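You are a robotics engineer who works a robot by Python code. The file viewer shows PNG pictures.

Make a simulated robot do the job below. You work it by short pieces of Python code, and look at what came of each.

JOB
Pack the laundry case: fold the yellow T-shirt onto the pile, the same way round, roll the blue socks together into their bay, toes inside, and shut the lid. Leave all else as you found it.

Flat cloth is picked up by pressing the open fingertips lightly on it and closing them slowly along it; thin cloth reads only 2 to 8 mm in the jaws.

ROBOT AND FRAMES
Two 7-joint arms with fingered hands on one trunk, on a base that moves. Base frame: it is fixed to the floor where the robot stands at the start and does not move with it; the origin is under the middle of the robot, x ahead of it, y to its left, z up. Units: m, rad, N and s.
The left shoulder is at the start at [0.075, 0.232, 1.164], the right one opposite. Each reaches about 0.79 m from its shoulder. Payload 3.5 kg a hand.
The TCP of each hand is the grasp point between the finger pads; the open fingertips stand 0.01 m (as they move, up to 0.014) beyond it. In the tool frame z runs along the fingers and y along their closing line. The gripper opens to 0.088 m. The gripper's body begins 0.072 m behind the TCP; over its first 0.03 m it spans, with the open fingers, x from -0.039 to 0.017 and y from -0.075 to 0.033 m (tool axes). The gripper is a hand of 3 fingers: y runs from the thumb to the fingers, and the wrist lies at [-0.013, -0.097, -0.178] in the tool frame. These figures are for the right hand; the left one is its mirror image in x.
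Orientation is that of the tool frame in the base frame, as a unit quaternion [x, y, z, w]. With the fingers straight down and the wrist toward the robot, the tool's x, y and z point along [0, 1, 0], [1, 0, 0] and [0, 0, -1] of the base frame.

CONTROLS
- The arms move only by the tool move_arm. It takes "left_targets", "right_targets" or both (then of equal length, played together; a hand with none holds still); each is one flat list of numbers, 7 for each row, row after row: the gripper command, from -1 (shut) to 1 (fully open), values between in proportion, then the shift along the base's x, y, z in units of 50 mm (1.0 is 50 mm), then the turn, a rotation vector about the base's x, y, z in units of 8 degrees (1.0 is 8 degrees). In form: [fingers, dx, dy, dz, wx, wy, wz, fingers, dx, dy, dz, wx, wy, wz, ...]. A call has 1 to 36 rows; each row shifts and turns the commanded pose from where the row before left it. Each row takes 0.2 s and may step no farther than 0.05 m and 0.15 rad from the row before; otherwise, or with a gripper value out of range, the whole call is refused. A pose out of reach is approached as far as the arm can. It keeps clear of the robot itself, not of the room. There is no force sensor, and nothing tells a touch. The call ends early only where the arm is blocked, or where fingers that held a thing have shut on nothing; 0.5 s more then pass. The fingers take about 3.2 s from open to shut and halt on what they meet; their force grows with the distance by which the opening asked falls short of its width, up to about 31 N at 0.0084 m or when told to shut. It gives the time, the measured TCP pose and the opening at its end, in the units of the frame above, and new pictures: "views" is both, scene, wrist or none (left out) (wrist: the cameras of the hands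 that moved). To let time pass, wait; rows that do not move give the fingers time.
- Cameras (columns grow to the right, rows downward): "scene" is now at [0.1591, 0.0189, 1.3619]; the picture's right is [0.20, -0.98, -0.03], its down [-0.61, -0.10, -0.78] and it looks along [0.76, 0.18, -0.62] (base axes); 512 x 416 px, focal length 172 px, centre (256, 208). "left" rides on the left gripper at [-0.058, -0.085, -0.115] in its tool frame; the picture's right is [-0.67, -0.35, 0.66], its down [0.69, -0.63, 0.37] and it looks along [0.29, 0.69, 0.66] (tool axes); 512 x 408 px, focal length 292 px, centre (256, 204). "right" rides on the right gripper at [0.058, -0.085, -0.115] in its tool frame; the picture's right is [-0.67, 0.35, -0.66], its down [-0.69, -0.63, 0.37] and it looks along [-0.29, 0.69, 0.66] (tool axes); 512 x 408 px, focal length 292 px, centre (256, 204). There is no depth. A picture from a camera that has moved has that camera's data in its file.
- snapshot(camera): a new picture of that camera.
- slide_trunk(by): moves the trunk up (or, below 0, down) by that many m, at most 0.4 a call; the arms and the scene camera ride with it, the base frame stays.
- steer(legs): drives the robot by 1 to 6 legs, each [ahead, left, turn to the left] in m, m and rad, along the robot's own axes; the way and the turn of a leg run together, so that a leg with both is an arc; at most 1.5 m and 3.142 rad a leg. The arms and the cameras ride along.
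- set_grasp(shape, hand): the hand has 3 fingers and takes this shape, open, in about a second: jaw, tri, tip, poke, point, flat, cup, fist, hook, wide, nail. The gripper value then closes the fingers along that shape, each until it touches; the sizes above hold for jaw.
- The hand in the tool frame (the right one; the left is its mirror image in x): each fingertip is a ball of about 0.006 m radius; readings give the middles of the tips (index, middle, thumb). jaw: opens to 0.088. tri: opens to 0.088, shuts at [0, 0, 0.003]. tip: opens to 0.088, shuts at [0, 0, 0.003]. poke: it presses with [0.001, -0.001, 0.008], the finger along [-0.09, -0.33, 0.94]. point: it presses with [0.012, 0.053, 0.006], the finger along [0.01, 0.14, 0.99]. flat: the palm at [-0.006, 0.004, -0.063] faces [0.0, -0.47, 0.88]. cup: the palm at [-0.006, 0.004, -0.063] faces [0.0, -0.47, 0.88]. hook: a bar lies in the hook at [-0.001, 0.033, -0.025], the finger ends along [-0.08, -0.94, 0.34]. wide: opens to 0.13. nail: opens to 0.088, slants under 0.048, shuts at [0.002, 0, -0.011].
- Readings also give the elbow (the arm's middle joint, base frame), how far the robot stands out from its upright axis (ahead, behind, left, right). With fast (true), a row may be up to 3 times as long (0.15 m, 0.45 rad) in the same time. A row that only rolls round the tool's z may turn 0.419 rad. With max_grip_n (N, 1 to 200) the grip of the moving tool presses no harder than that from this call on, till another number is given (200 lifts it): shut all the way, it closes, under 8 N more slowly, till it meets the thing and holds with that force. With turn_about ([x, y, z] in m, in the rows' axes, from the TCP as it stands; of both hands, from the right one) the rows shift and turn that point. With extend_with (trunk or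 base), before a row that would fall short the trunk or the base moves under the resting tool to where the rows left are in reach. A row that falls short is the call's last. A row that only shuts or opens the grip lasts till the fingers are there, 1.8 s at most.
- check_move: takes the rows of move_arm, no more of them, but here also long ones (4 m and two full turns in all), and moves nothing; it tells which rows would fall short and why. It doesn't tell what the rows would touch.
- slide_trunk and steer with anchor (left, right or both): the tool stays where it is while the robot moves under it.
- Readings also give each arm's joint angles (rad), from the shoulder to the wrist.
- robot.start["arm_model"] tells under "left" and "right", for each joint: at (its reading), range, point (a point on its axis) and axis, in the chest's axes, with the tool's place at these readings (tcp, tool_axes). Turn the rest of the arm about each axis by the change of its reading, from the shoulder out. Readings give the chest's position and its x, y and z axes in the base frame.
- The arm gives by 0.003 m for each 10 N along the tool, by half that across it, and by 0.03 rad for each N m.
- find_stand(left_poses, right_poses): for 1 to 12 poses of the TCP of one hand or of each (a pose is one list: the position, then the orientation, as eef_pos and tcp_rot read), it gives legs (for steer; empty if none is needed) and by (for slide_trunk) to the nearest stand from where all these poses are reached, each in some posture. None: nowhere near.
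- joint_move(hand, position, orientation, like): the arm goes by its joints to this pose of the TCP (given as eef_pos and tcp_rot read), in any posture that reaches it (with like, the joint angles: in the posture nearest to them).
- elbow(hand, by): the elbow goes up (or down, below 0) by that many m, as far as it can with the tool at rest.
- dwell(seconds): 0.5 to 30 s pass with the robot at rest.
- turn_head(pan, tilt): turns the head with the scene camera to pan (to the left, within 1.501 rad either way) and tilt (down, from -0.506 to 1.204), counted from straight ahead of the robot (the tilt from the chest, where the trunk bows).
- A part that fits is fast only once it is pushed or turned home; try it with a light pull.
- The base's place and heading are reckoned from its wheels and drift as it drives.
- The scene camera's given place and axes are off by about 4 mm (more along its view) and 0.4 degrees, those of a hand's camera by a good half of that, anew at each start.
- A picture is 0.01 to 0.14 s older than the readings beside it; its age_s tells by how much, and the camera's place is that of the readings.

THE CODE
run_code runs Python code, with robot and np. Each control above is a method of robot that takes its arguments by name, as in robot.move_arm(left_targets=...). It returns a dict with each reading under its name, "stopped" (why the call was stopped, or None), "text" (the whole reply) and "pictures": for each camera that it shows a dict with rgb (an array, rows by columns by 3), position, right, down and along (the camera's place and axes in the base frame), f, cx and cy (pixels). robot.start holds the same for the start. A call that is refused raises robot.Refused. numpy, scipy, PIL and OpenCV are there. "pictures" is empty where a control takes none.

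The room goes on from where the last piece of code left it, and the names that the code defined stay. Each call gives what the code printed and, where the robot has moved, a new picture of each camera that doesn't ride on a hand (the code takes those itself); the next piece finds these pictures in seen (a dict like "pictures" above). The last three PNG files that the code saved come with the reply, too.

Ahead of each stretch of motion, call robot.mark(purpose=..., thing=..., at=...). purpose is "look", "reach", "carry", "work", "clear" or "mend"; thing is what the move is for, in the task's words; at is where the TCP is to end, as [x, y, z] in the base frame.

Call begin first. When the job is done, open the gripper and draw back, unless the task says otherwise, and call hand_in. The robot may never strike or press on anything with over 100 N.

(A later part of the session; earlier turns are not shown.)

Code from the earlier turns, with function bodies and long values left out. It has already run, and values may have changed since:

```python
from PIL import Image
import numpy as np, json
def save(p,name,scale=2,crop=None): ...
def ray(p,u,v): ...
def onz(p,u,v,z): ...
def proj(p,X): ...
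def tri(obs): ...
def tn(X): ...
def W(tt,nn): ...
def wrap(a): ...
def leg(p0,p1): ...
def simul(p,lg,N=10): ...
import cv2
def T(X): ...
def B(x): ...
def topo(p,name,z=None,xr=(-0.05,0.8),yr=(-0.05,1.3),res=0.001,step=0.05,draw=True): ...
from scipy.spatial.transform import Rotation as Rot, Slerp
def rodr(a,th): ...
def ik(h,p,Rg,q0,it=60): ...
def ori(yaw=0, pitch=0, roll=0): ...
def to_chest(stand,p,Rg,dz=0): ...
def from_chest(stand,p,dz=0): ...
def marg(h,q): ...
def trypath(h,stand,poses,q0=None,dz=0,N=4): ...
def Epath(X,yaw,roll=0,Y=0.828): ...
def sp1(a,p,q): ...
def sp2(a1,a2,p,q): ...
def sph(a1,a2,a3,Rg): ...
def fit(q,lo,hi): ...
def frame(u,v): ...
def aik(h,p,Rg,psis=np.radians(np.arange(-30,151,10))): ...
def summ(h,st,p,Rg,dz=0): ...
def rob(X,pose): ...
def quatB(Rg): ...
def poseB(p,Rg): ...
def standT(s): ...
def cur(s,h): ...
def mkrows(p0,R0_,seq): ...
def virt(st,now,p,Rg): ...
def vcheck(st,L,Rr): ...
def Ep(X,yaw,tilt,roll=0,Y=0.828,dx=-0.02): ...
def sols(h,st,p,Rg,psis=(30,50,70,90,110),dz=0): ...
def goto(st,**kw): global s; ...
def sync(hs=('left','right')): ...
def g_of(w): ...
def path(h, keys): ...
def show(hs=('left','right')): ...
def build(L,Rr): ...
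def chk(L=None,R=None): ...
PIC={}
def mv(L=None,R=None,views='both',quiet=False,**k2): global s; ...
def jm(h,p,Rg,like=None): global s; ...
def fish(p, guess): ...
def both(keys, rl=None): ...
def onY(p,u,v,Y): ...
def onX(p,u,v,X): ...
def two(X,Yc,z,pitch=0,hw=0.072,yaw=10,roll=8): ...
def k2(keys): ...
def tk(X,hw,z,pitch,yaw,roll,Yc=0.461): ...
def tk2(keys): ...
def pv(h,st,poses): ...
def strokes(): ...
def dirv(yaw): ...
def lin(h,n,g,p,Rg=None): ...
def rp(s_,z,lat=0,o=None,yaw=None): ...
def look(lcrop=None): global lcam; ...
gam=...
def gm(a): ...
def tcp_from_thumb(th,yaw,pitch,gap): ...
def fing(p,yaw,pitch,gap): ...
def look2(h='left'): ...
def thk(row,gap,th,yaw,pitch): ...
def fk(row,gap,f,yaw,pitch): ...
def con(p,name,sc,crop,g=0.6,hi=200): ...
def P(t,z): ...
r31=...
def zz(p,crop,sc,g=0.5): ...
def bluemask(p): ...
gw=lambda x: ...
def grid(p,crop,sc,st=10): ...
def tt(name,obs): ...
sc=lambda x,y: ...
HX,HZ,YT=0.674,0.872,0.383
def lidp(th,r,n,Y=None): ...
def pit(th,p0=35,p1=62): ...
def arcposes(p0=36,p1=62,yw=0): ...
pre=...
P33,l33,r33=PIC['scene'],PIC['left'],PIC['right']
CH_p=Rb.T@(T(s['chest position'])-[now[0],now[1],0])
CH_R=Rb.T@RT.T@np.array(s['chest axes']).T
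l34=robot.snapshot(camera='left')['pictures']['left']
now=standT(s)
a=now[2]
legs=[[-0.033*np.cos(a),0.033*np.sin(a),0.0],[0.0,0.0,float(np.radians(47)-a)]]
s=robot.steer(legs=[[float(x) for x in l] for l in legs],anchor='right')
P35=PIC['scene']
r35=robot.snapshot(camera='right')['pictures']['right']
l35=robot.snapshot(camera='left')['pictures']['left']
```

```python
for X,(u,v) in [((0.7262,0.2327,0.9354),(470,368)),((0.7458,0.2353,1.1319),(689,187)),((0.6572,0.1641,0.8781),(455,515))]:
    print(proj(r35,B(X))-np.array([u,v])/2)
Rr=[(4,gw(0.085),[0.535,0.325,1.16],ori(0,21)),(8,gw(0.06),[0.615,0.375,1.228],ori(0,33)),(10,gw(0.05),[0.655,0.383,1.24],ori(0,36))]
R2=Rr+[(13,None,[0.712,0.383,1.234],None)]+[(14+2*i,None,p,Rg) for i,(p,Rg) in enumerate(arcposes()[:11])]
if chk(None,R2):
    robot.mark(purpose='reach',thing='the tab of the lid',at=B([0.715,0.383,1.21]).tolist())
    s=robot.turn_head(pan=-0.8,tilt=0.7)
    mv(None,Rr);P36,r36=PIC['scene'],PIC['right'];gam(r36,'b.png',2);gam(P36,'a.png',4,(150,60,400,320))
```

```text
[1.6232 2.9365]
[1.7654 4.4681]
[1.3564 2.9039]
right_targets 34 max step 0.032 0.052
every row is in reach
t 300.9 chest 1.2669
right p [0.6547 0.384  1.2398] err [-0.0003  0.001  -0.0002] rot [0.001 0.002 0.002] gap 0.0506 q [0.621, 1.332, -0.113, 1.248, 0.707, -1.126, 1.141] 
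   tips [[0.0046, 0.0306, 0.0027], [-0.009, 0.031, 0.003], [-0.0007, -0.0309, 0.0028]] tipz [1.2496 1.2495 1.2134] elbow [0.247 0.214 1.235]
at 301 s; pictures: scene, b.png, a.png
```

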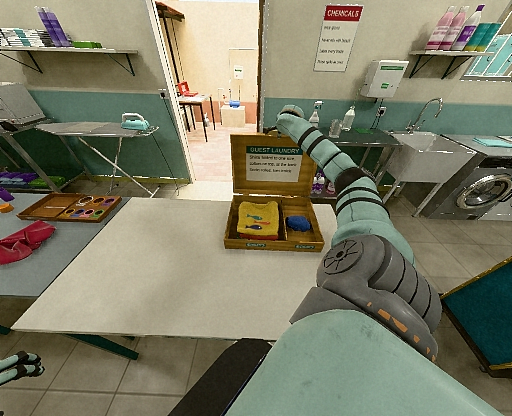

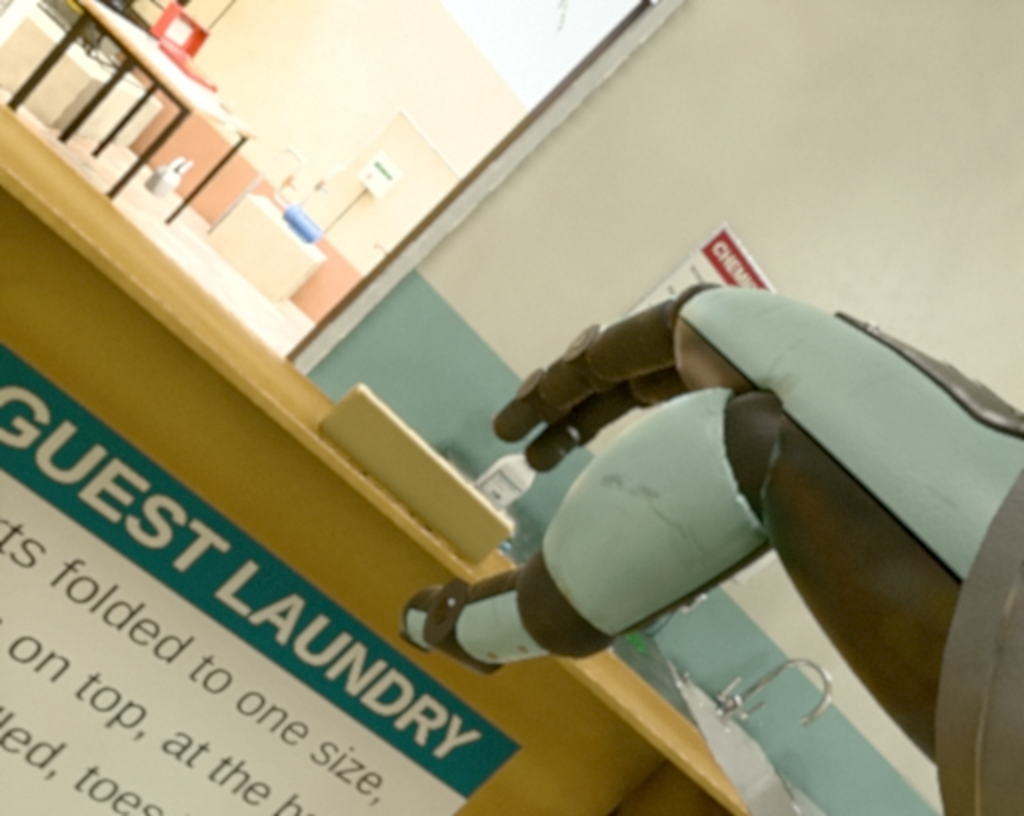

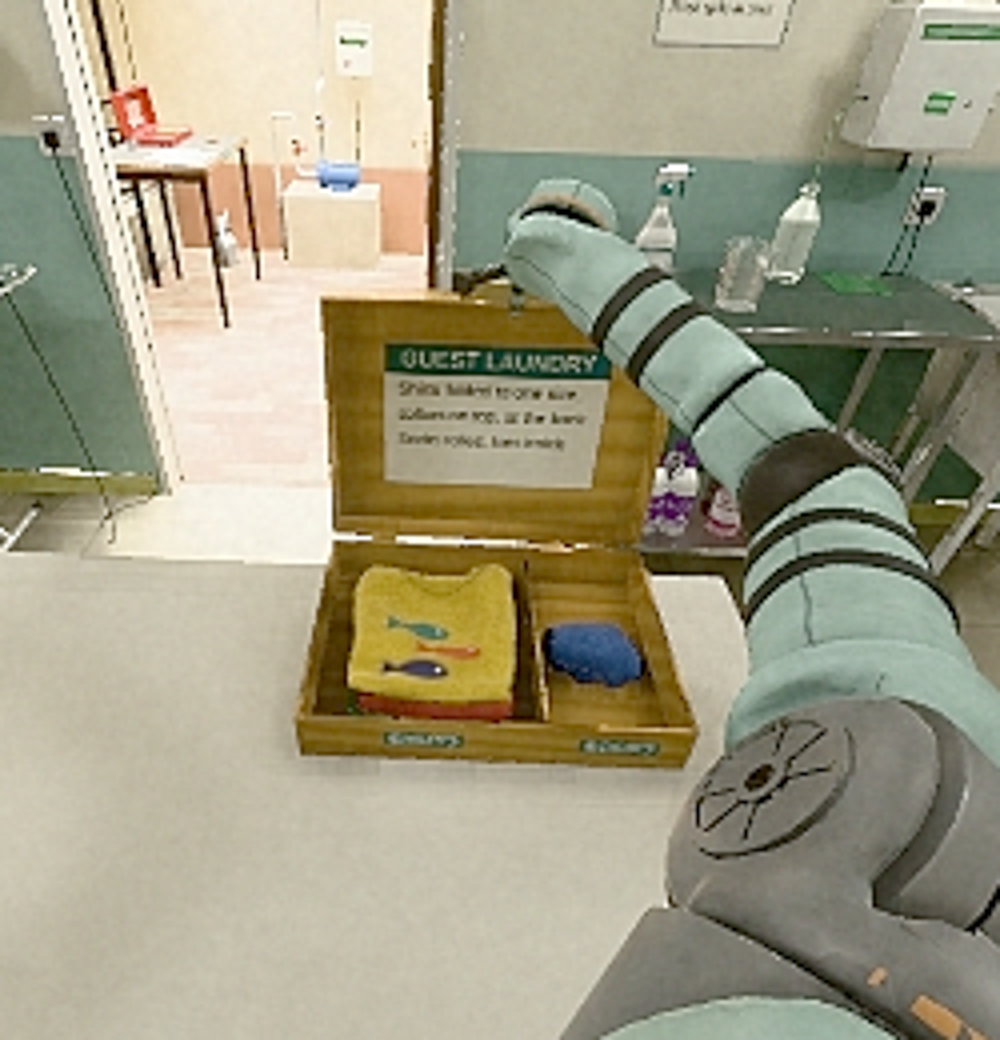

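```python
crop=(145,175,275,300);im=grid(r36,crop,8)
def dot(P_,c):
    u,v=proj(r36,B(P_));cv2.circle(im,(int((u-crop[0])*8),int((v-crop[1])*8)),4,c,-1)
for Y in (0.422,0.3435):
    dot([0.716,Y,1.2245],(255,0,0));dot([0.7135,Y,1.2025],(0,0,255));dot([0.722,Y,1.224],(255,0,255))
for Y in np.arange(0.32,0.46,0.02): dot([0.708,Y,1.203],(0,255,0))
Image.fromarray(im).save('a.png');print(T(r36['position']))
tt('card TR',[(r35,689/2,187/2),(r36,522/2,746/2)])
```

```text
[0.5178 0.4428 1.2831]
card TR [0.7477 0.2398 1.1343] [array([ 1.3, -0.1]), array([-1.5,  0.2])]
at 301 s; pictures: a.png
```

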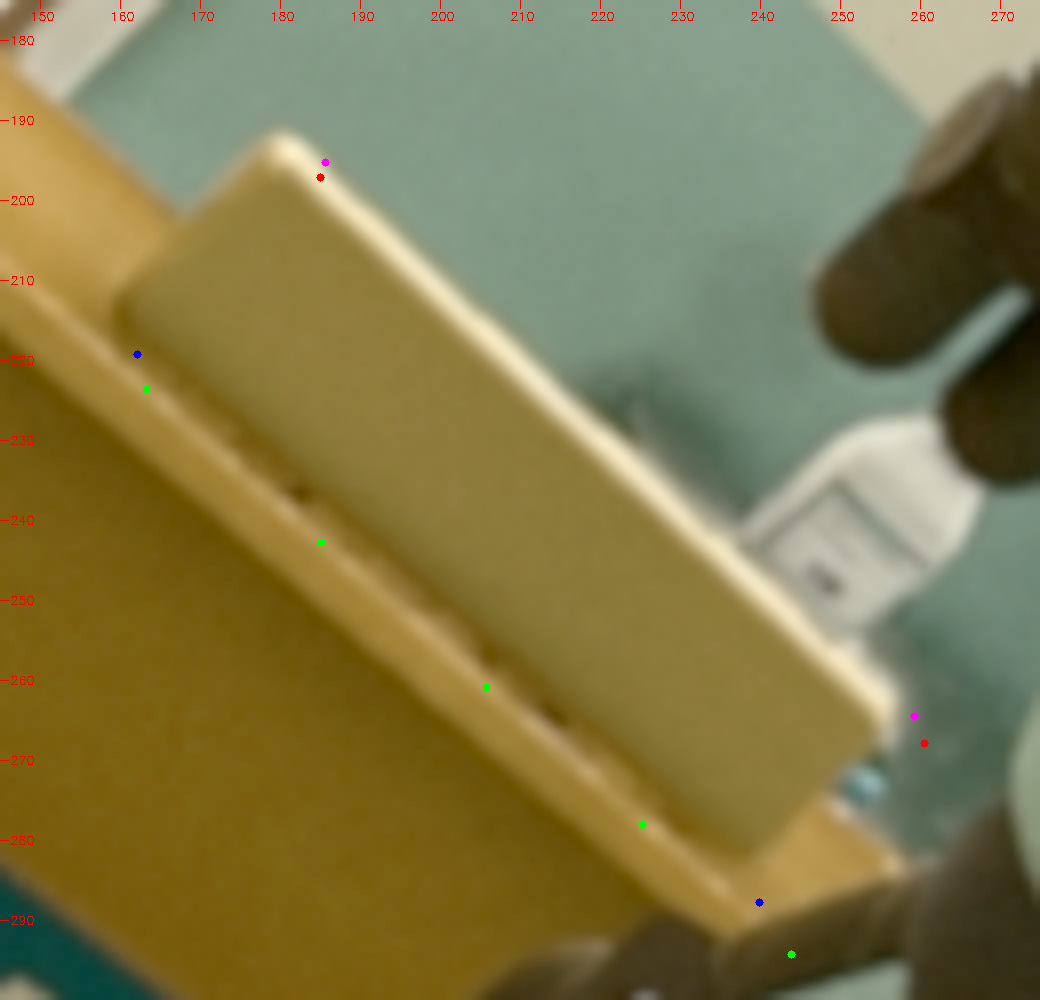

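```python
YT=0.386
def cage(row,th,rf,nf,gap,p,g=None):
    Rg=ori(0,p);return (row,gw(gap) if g is None else g,lidp(th,rf,nf)-Rg@np.array([0,gap/2+0.0062,0.003]),Rg)
Rr=[(3,gw(0.046),[0.712,YT,1.233],ori(0,34)),cage(6,96,0.348,0.028,0.036,33)]
def rep(Rr,ths_):
    for k,th in zip(Rr,ths_):
        g=(k[1]+1)*0.065;t=np.radians(th);u_=np.array([-np.cos(t),0,np.sin(t)]);n_=np.array([np.sin(t),0,np.cos(t)]);H=np.array([HX,0,HZ])
        f=k[2]+k[3]@np.array([0,g/2+0.0062,0.003])-H;tb=k[2]+k[3]@np.array([0,-g/2-0.0062,0.003])-H
        print(th,np.round(k[2],3),'gap %.3f finger r %.4f n %.4f thumb r %.4f n %.4f'%(g,f@u_,f@n_,tb@u_,tb@n_))
rep(Rr,[96,96])
if chk(None,Rr):
    robot.mark(purpose='reach',thing='the tab of the lid',at=B(Rr[-1][2]).tolist())
    mv(None,Rr,max_grip_n=8);r37=PIC['right'];gam(r37,'b.png',3,(120,100,420,380))
```

```text
96 [0.712 0.386 1.233] gap 0.046 finger r 0.3795 n 0.0244 thumb r 0.3419 n -0.0204
96 [0.716 0.386 1.205] gap 0.036 finger r 0.3480 n 0.0280 thumb r 0.3175 n -0.0096
right_targets 6 max step 0.027 0.012
every row is in reach
t 303.1 chest 1.2669
right p [0.7158 0.3872 1.205 ] err [-0.0005  0.0012  0.0005] rot [-0.001  0.005  0.003] gap 0.0358 q [0.955, 1.175, -0.265, 0.703, 0.649, -0.836, 0.803] 
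   tips [[0.0055, 0.0234, 0.0029], [-0.0093, 0.0249, 0.0034], [0.0, -0.0247, 0.002]] tipz [1.2092 1.2096 1.184 ] elbow [0.267 0.289 1.247]
at 303 s; pictures: scene, b.png
```

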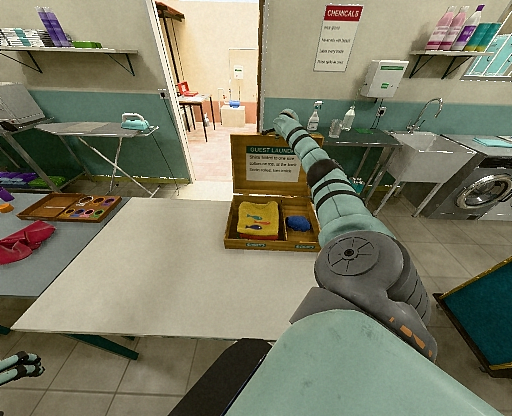

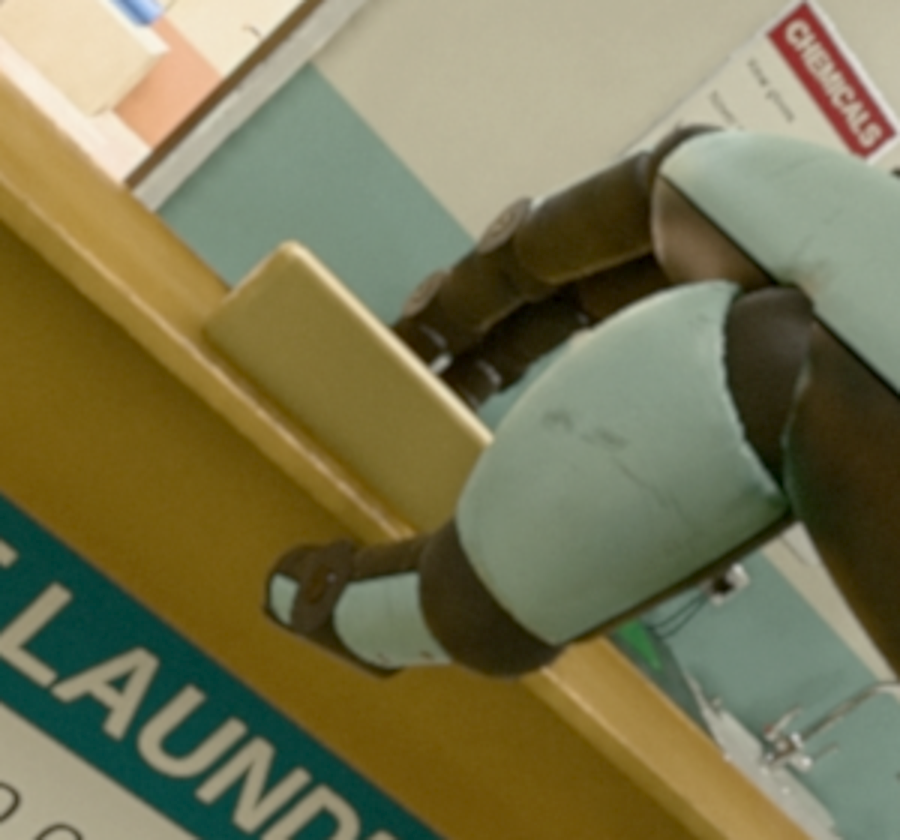

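```python
def rn(P_,th):
    t=np.radians(th);q=np.array(P_)-[HX,0,HZ];return round(-q[0]*np.cos(t)+q[2]*np.sin(t),4),round(q[0]*np.sin(t)+q[2]*np.cos(t),4)
Image.fromarray(np.hstack([grid(r36,(150,182,200,232),12),grid(r37,(178,172,228,222),12)])).save('a.png')
for nm,a_,b_ in [('tab TL',(180,192.2),(216.5,181)),('tab BL',(159.3,212.8),(187.7,208.3))]:
    print(rn(tt(nm,[(r36,*a_),(r37,*b_)]),96))
```

```text
tab TL [0.7219 0.4263 1.2228] [array([0. , 0.1]), array([-0. , -0.1])]
(np.float64(0.3539), np.float64(0.011))
tab BL [0.718  0.4264 1.2033] [array([ 0.3, -0.5]), array([-0.4,  0.8])]
(np.float64(0.3341), np.float64(0.0091))
at 303 s; pictures: a.png
```

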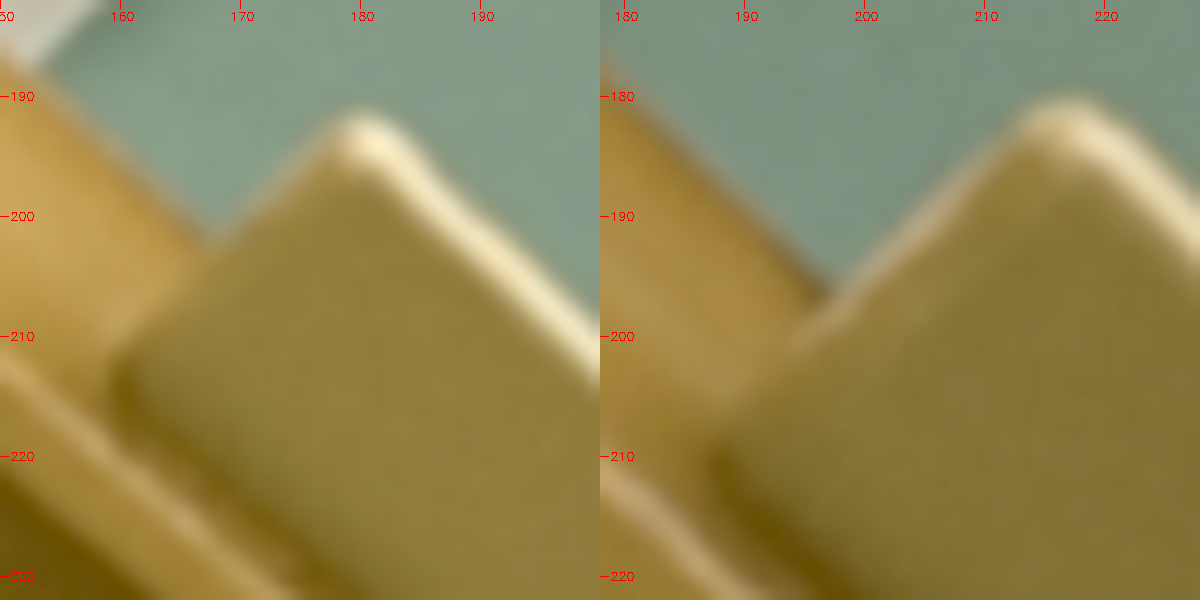

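```python
sched=[(2,93,0.347,0.029),(4,87,0.347,0.024),(6,80,0.347,0.019),(8,73,0.347,0.0165),(10,65,0.3465,0.012),(12,57,0.345,0.006)]
Rr=[cage(k,th,rf,0.020,gp,33) for k,th,rf,gp in sched];rep(Rr,[x[1] for x in sched])
Rr[-1]=(Rr[-1][0],-1,Rr[-1][2],Rr[-1][3])
if chk(None,Rr):
    robot.mark(purpose='work',thing='shut the lid',at=B(lidp(0,0.345,0.011)).tolist())
    mv(None,Rr,max_grip_n=6);r38=PIC['right'];gam(r38,'b.png',3,(120,100,420,380))
    PIC['left']=robot.snapshot(camera='left')['pictures']['left'];gam(PIC['left'],'a.png',4,(200,0,420,180))
```

```text
93 [0.693 0.386 1.209] gap 0.029 finger r 0.3470 n 0.0200 thumb r 0.3227 n -0.0135
87 [0.659 0.386 1.212] gap 0.024 finger r 0.3470 n 0.0200 thumb r 0.3288 n -0.0115
80 [0.619 0.386 1.211] gap 0.019 finger r 0.3470 n 0.0200 thumb r 0.3347 n -0.0089
73 [0.578 0.386 1.204] gap 0.017 finger r 0.3470 n 0.0200 thumb r 0.3390 n -0.0078
65 [0.534 0.386 1.19 ] gap 0.012 finger r 0.3465 n 0.0200 thumb r 0.3431 n -0.0042
57 [0.494 0.386 1.17 ] gap 0.006 finger r 0.3450 n 0.0200 thumb r 0.3450 n 0.0016
right_targets 12 max step 0.023 0.0
every row is in reach
t 306.7 chest 1.267
right p [0.4925 0.3873 1.1701] err [-0.001   0.0013  0.0004] rot [-0.002  0.002  0.003] gap 0.0064 q [-0.045, 1.353, 0.237, 2.021, 0.773, -1.58, 1.684] 
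   tips [[0.0037, 0.0027, 0.003], [-0.009, 0.0042, 0.0027], [0.0002, -0.0139, 0.0023]] tipz [1.163  1.1641 1.1546] elbow [0.189 0.123 1.206]
at 307 s; pictures: scene, b.png, a.png
```

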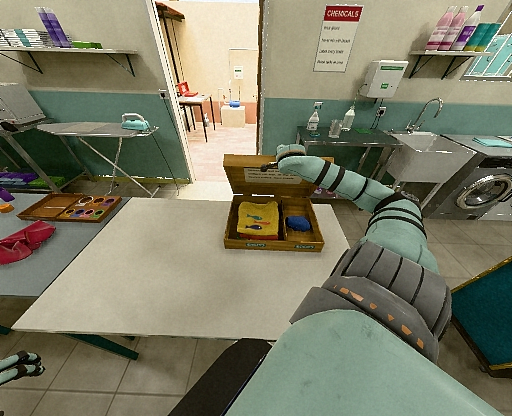

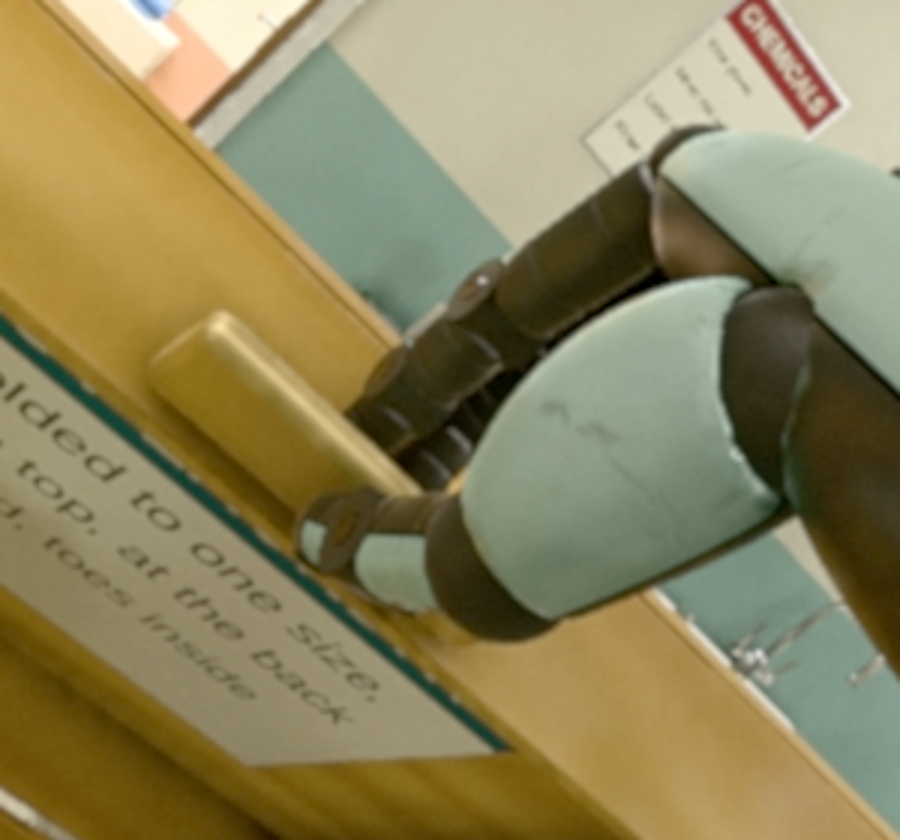

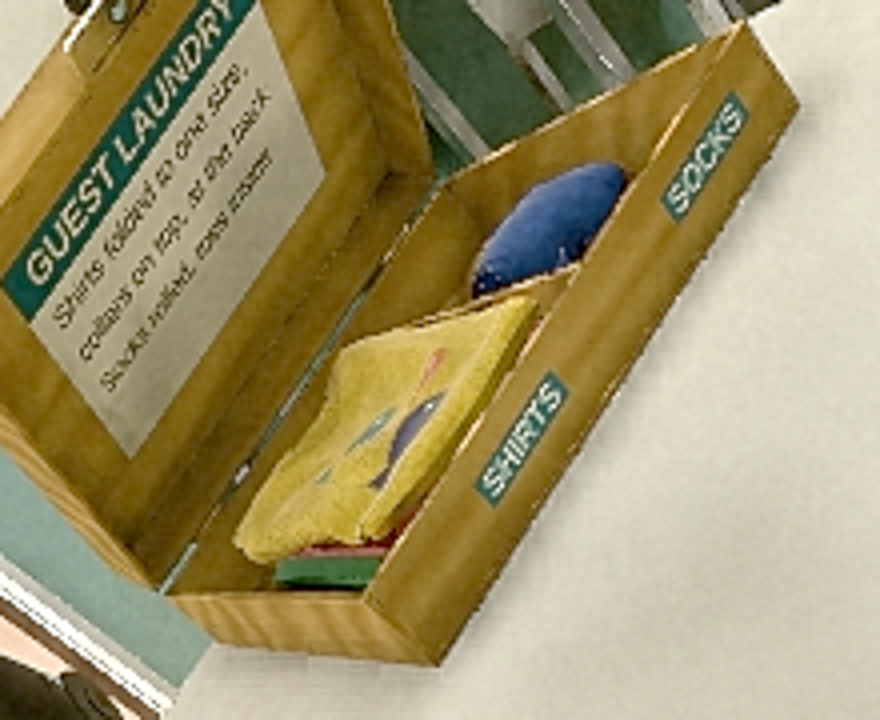

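```python
for nm,(u,v) in {'tip':(194,206),'base':(170,224)}.items():
    P_=onY(r38,u,v,0.4263);print(nm,P_,rn(P_,56.2))
def pin(row,th,r,p,n=0.011): 
    Rg=ori(0,p);return (row,-1,lidp(th,r,n)-Rg@np.array([0,0,0.003]),Rg)
Rr=[pin(2,49,0.344,41),pin(4,41,0.344,48),pin(6,33,0.344,55),pin(8,25,0.344,60),pin(10,18,0.3445,62),pin(12,12,0.345,63)]
R2=Rr+[pin(15,5,0.345,63),pin(18,0,0.345,63),(24,gw(0.02),[0.28,YT,0.895],ori(0,56)),(30,1,[0.2,0.33,0.98],ori(10,30))]
chk(None,R2)
stt=standT(s);Rb=Rot.from_euler('z',stt[2]).as_matrix()
for k in R2[4:8]:
    so,d_=sols('right',stt,k[2],k[3],psis=(10,30,50,70))
    print(k[2].round(3),'wrist',(k[2]+k[3]@np.array([-0.013,-0.097,-0.178])).round(3),'cam',(k[2]+k[3]@np.array([0.058,-0.085,-0.115])).round(3),[(a,q.round(2).tolist(),(Rb@(CH_R@fk('right',q)[2][3]+CH_p)+[stt[0],stt[1],0]).round(2).tolist()) for a,q in so if q[5]<0 and abs(q[2])<2])
```

```text
tip [0.4878 0.4263 1.1745] (np.float64(0.355), np.float64(0.0135))
base [0.4978 0.4263 1.1551] (np.float64(0.3332), np.float64(0.0111))
right_targets 30 max step 0.029 0.081
right hand would fall short: row 30 (row 30: joint 4 at its end (1 is at the shoulder); short by 0.029 m and 0.087 rad; the last pose is in reach with the trunk moved by 0.05 m; with extend_with the robot looks for a place from which the rows are in reach)
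[0.347 0.386 0.99 ] wrist [0.144 0.373 0.988] cam [0.206 0.444 0.969] [(10, [-0.33, -0.14, 0.35, 2.08, -1.52, -0.41, 1.69], [-0.12, 0.27, 0.98]), (30, [-0.41, 0.21, 0.1, 2.08, -1.22, -0.85, 1.84], [-0.07, 0.19, 0.99]), (50, [-0.41, 0.52, -0.1, 2.08, -0.98, -1.22, 2.03], [-0.01, 0.14, 1.02]), (70, [-0.35, 0.81, -0.31, 2.08, -0.72, -1.6, 2.27], [0.06, 0.11, 1.06])]
[0.336 0.386 0.956] wrist [0.134 0.373 0.95 ] cam [0.195 0.444 0.932] [(10, [-0.37, -0.13, 0.31, 1.97, -1.87, -0.49, 2.1], [-0.13, 0.27, 0.98]), (30, [-0.43, 0.19, 0.05, 1.96, -1.42, -0.88, 2.06], [-0.08, 0.19, 0.99]), (50, [-0.41, 0.49, -0.16, 1.97, -1.11, -1.26, 2.18], [-0.02, 0.14, 1.02]), (70, [-0.33, 0.77, -0.4, 1.97, -0.8, -1.64, 2.39], [0.05, 0.12, 1.05])]
[0.329 0.386 0.914] wrist [0.126 0.373 0.909] cam [0.188 0.444 0.891] [(10, [-0.37, -0.11, 0.28, 1.82, -2.04, -0.61, 2.37], [-0.13, 0.26, 0.98]), (30, [-0.42, 0.18, 0.02, 1.82, -1.55, -0.94, 2.26], [-0.08, 0.19, 0.99]), (50, [-0.39, 0.47, -0.22, 1.82, -1.19, -1.3, 2.34], [-0.02, 0.15, 1.01]), (70, [-0.3, 0.73, -0.48, 1.83, -0.85, -1.67, 2.51], [0.05, 0.13, 1.04])]
[0.326 0.386 0.884] wrist [0.124 0.373 0.879] cam [0.185 0.444 0.861] [(10, [-0.36, -0.09, 0.27, 1.7, -2.11, -0.7, 2.53], [-0.12, 0.26, 0.98]), (30, [-0.39, 0.18, 0.0, 1.7, -1.63, -1.0, 2.4], [-0.08, 0.2, 0.99]), (50, [-0.36, 0.44, -0.25, 1.7, -1.24, -1.33, 2.45], [-0.02, 0.16, 1.01]), (70, [-0.26, 0.69, -0.52, 1.7, -0.89, -1.68, 2.6], [0.04, 0.14, 1.03])]
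at 307 s; pictures: scene
```

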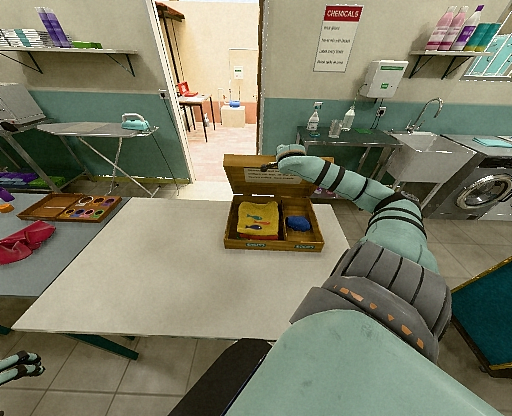

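```python
mv(None,Rr);r39=PIC['right'];gam(r39,'b.png',3,(100,100,420,400))
PIC['left']=robot.snapshot(camera='left')['pictures']['left'];gam(PIC['left'],'a.png',4,(200,0,440,190))
crop=(120,170,240,280);im=grid(r39,crop,8)
for r_,n_ in [(0.355,0.0135),(0.3332,0.0111)]:
    u,v=proj(r39,B(lidp(11.2,r_,n_,0.4263)));cv2.circle(im,(int((u-crop[0])*8),int((v-crop[1])*8)),5,(255,0,0),-1)
Image.fromarray(im).save('c.png')
```

```text
t 309.6 chest 1.2672
right p [0.3348 0.3871 0.9562] err [-0.0013  0.0011  0.0003] rot [ 0.001 -0.     0.   ] gap 0.0054 q [-0.312, 0.808, -0.45, 1.986, -0.749, -1.712, 2.423] 
   tips [[0.005, 0.002, 0.0033], [-0.009, 0.0026, 0.002], [0.0, -0.0156, 0.0022]] tipz [0.9505 0.9516 0.9353] elbow [0.062 0.116 1.058]
at 310 s; pictures: scene, b.png, a.png, c.png
```

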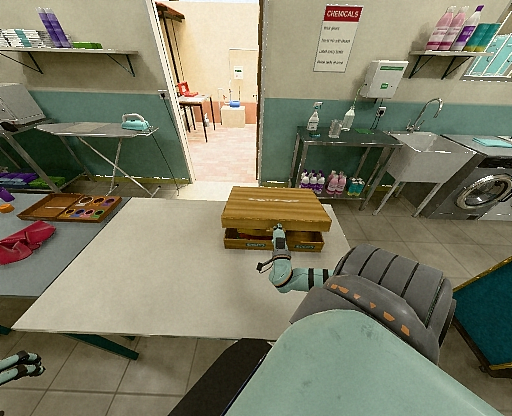

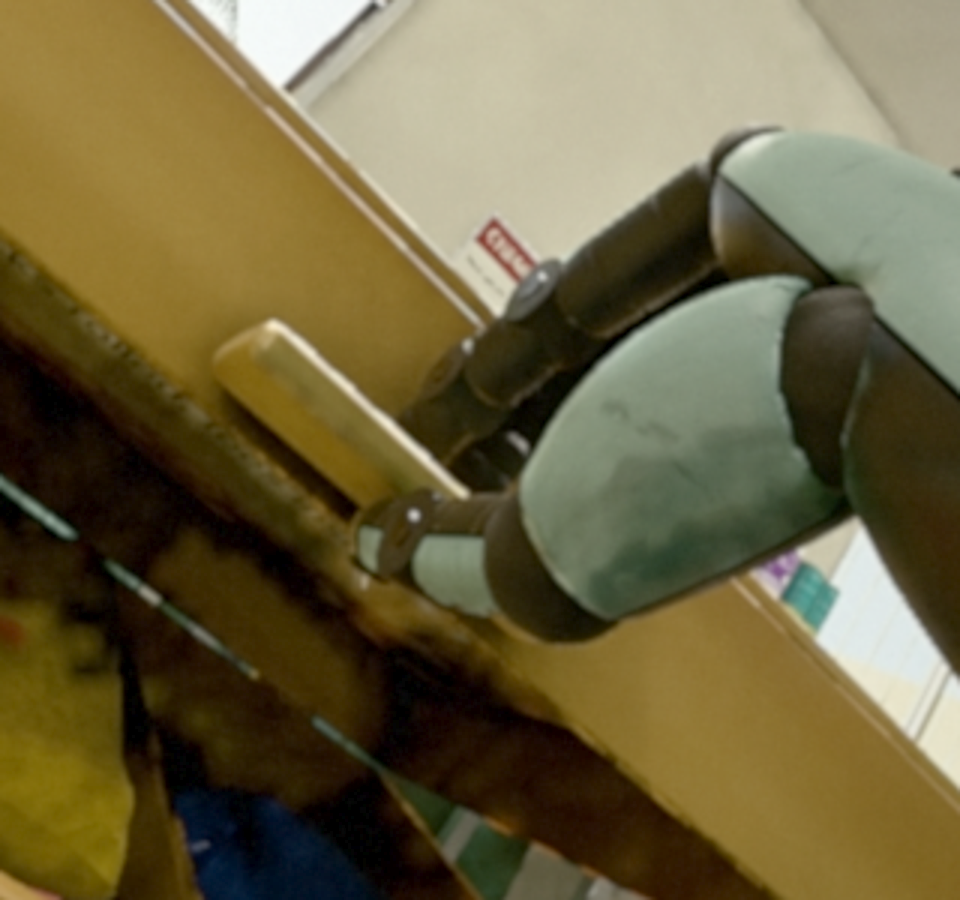

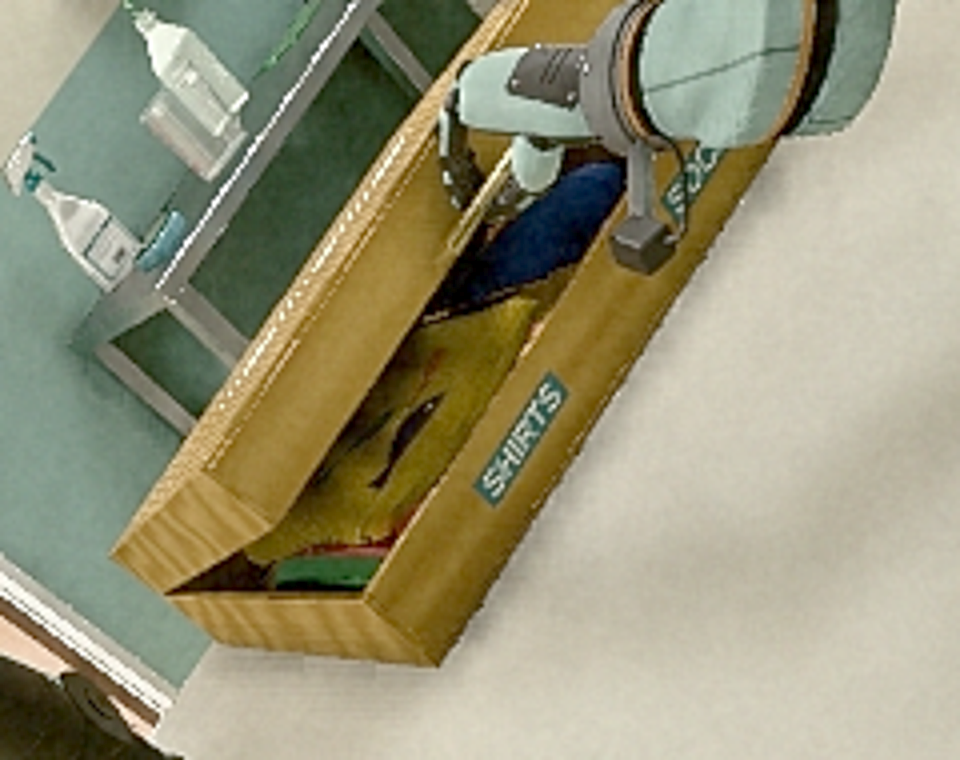

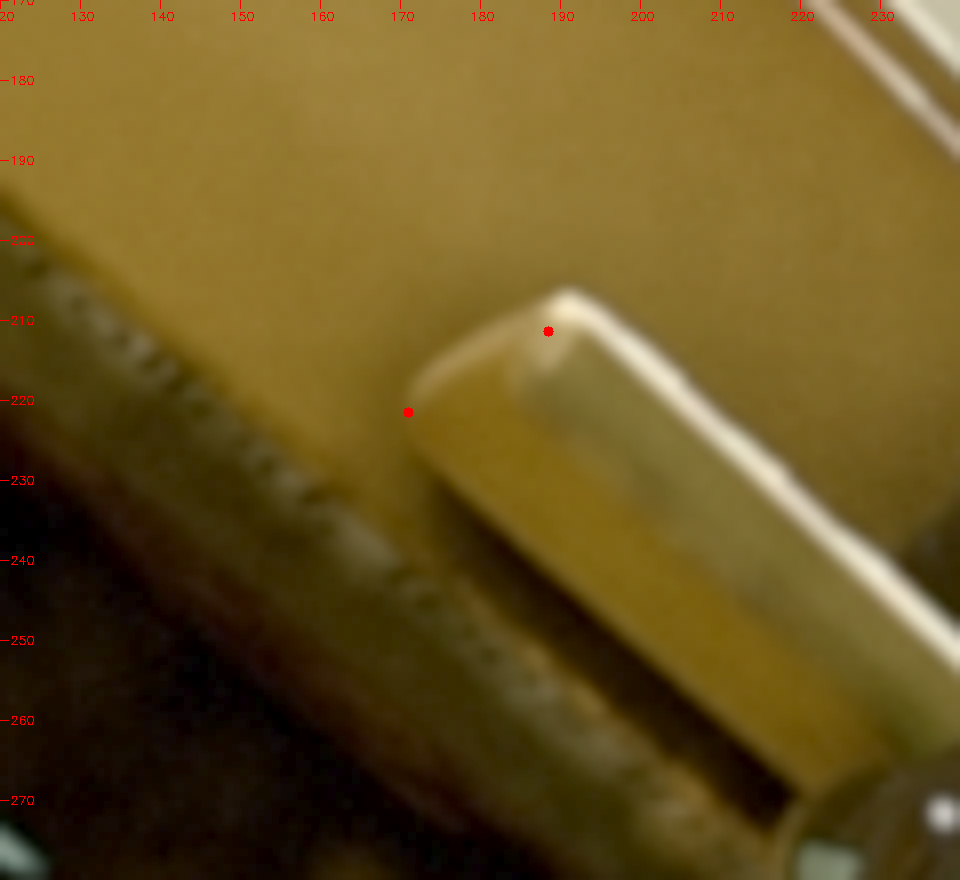

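```python
Rr=[pin(2,7,0.342,64),pin(4,3,0.3415,64),pin(7,0.2,0.343,64)]
print([k[2].round(4) for k in Rr])
if chk(None,Rr):
    robot.mark(purpose='work',thing='shut the lid',at=B(Rr[-1][2]).tolist())
    mv(None,Rr);r40=PIC['right'];gam(r40,'b.png',2)
    PIC['left']=robot.snapshot(camera='left')['pictures']['left'];gam(PIC['left'],'a.png',4,(200,0,440,190))
```

```text
[array([0.3332, 0.386 , 0.9259]), array([0.3308, 0.386 , 0.9022]), array([0.3283, 0.386 , 0.8855])]
right_targets 7 max step 0.016 0.009
every row is in reach
t 311.3 chest 1.2666
right p [0.3269 0.3871 0.886 ] err [-0.0014  0.0011  0.0005] rot [ 0.001 -0.004  0.001] gap 0.0054 q [-0.258, 0.689, -0.534, 1.703, -0.888, -1.716, 2.615] 
   tips [[0.005, 0.002, 0.0033], [-0.009, 0.0026, 0.002], [-0.0006, -0.0164, 0.0032]] tipz [0.8804 0.8815 0.8638] elbow [0.048 0.142 1.03 ]
at 311 s; pictures: scene, b.png, a.png
```

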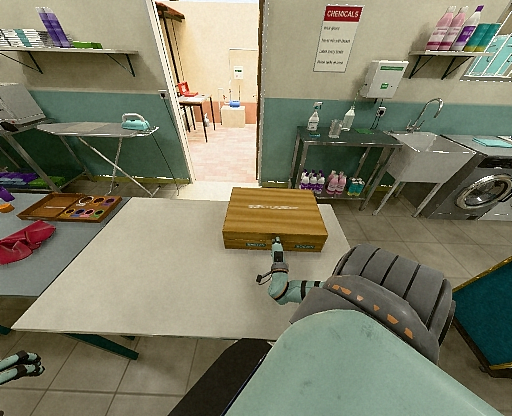

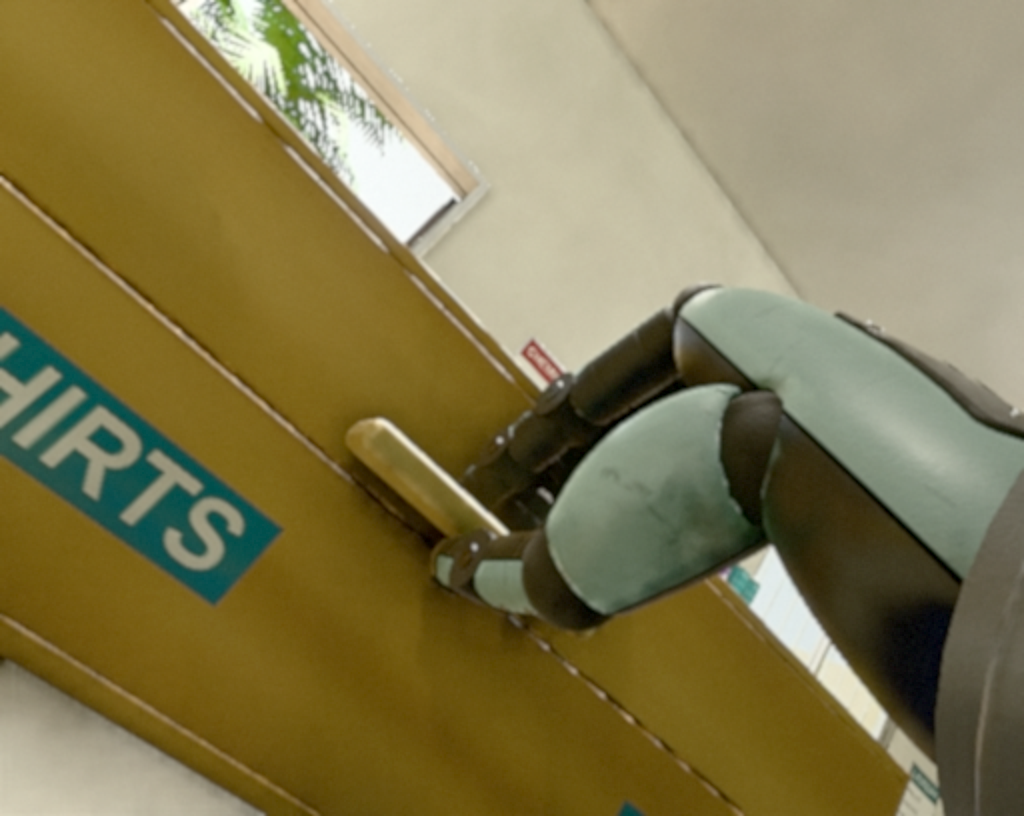

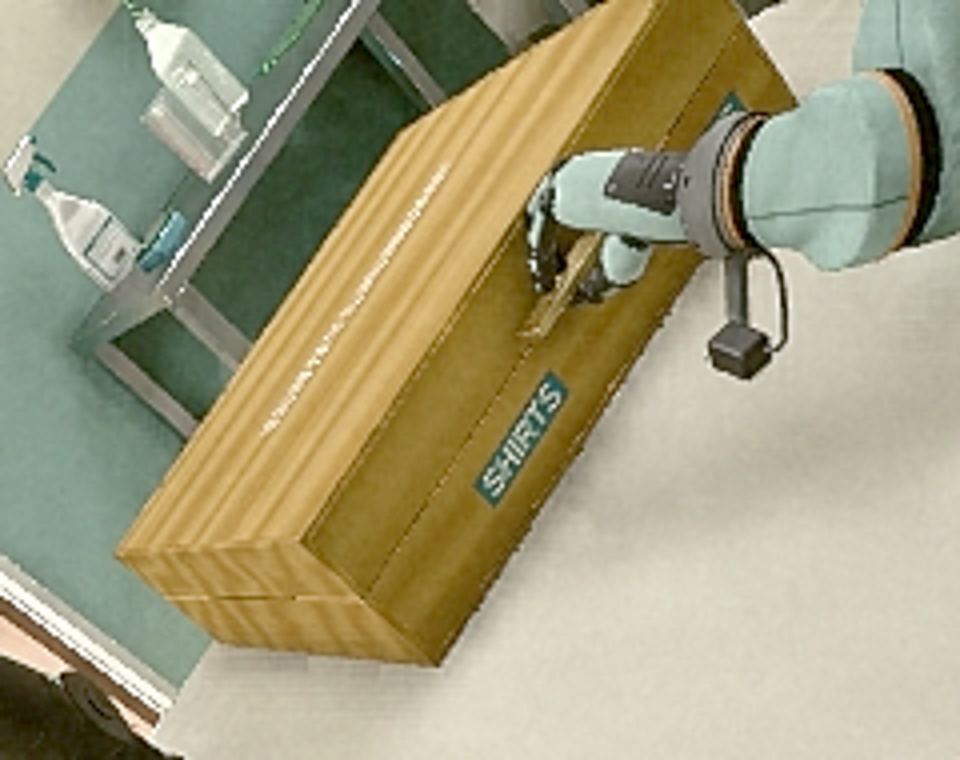

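```python
Rr=[(2,gw(0.016),[0.323,YT,0.883],ori(0,64)),(4,gw(0.028),[0.295,YT,0.885],ori(0,62)),(7,gw(0.05),[0.26,0.36,0.905],ori(4,48)),(12,gw(0.088),[0.22,0.27,0.945],ori(18,24))]
if chk(None,Rr):
    robot.mark(purpose='clear',thing='let go of the lid',at=B(Rr[-1][2]).tolist())
    mv(None,Rr);r41=PIC['right'];gam(r41,'b.png',2)
    l41=robot.snapshot(camera='left')['pictures']['left'];gam(l41,'a.png',4,(200,0,440,190));gam(PIC['scene'],'c.png',5,(180,150,380,300))
    d_=np.abs(l41['rgb'].astype(int)-l35['rgb'].astype(int));print(s['stopped'])
    for nm,(u,v) in {'FL bottom now':(200+439/4,665/4),'FR bottom now':(200+800/4,105/4)}.items(): print(nm,T(onz(l41,u,v,0.8)))
```

```text
right_targets 12 max step 0.025 0.097
every row is in reach
t 314.2 chest 1.2672
right p [0.2187 0.2719 0.946 ] err [-0.0013  0.0019  0.001 ] rot [-0.002  0.002  0.001] gap 0.0896 q [-1.155, 1.553, -0.185, 2.429, -0.45, -1.388, 2.737] 
   tips [[0.0058, 0.0488, 0.0029], [-0.0092, 0.0491, 0.0037], [-0.0004, -0.0525, 0.0006]] tipz [0.9571 0.9565 0.9182] elbow [0.105 0.044 1.303]
None
FL bottom now [0.3466 0.6096 0.8   ]
FR bottom now [0.3435 0.1628 0.8   ]
at 314 s; pictures: scene, b.png, a.png, c.png
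```

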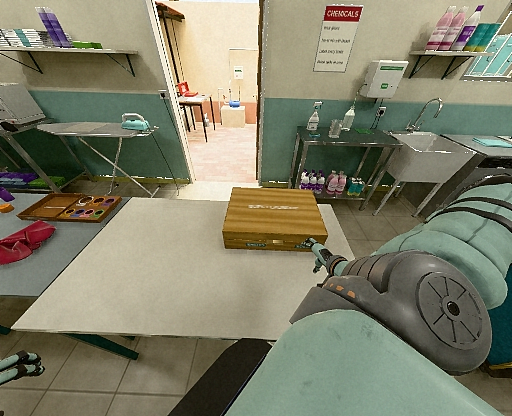

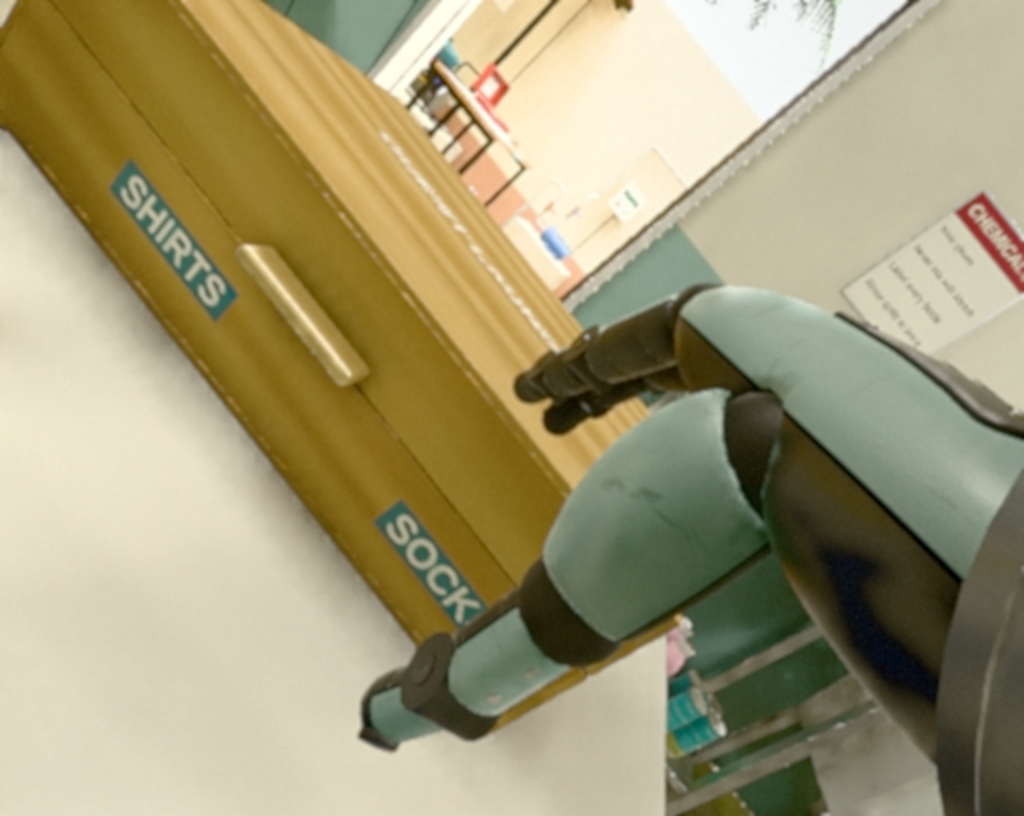

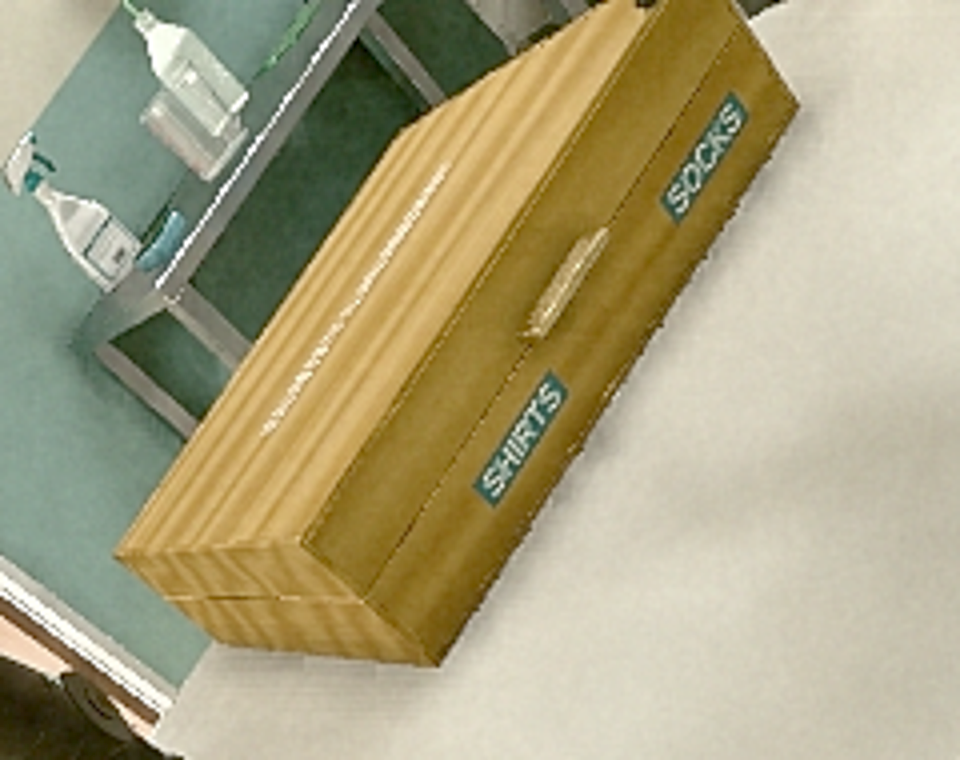

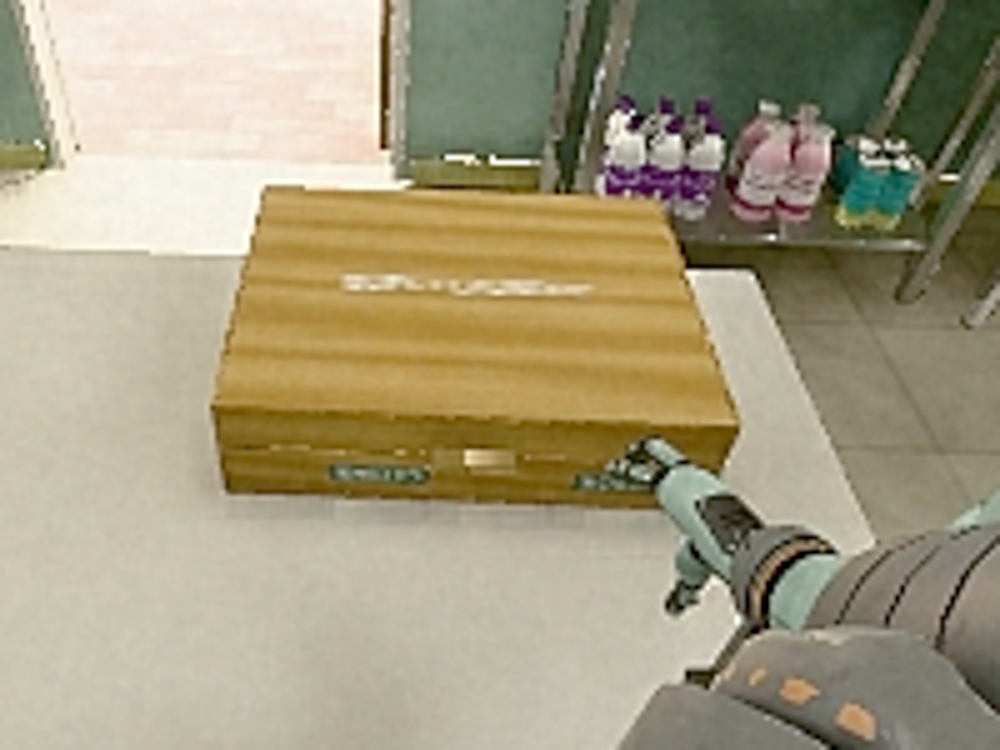

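Request:
hand_in()

```text
Handed in.
```

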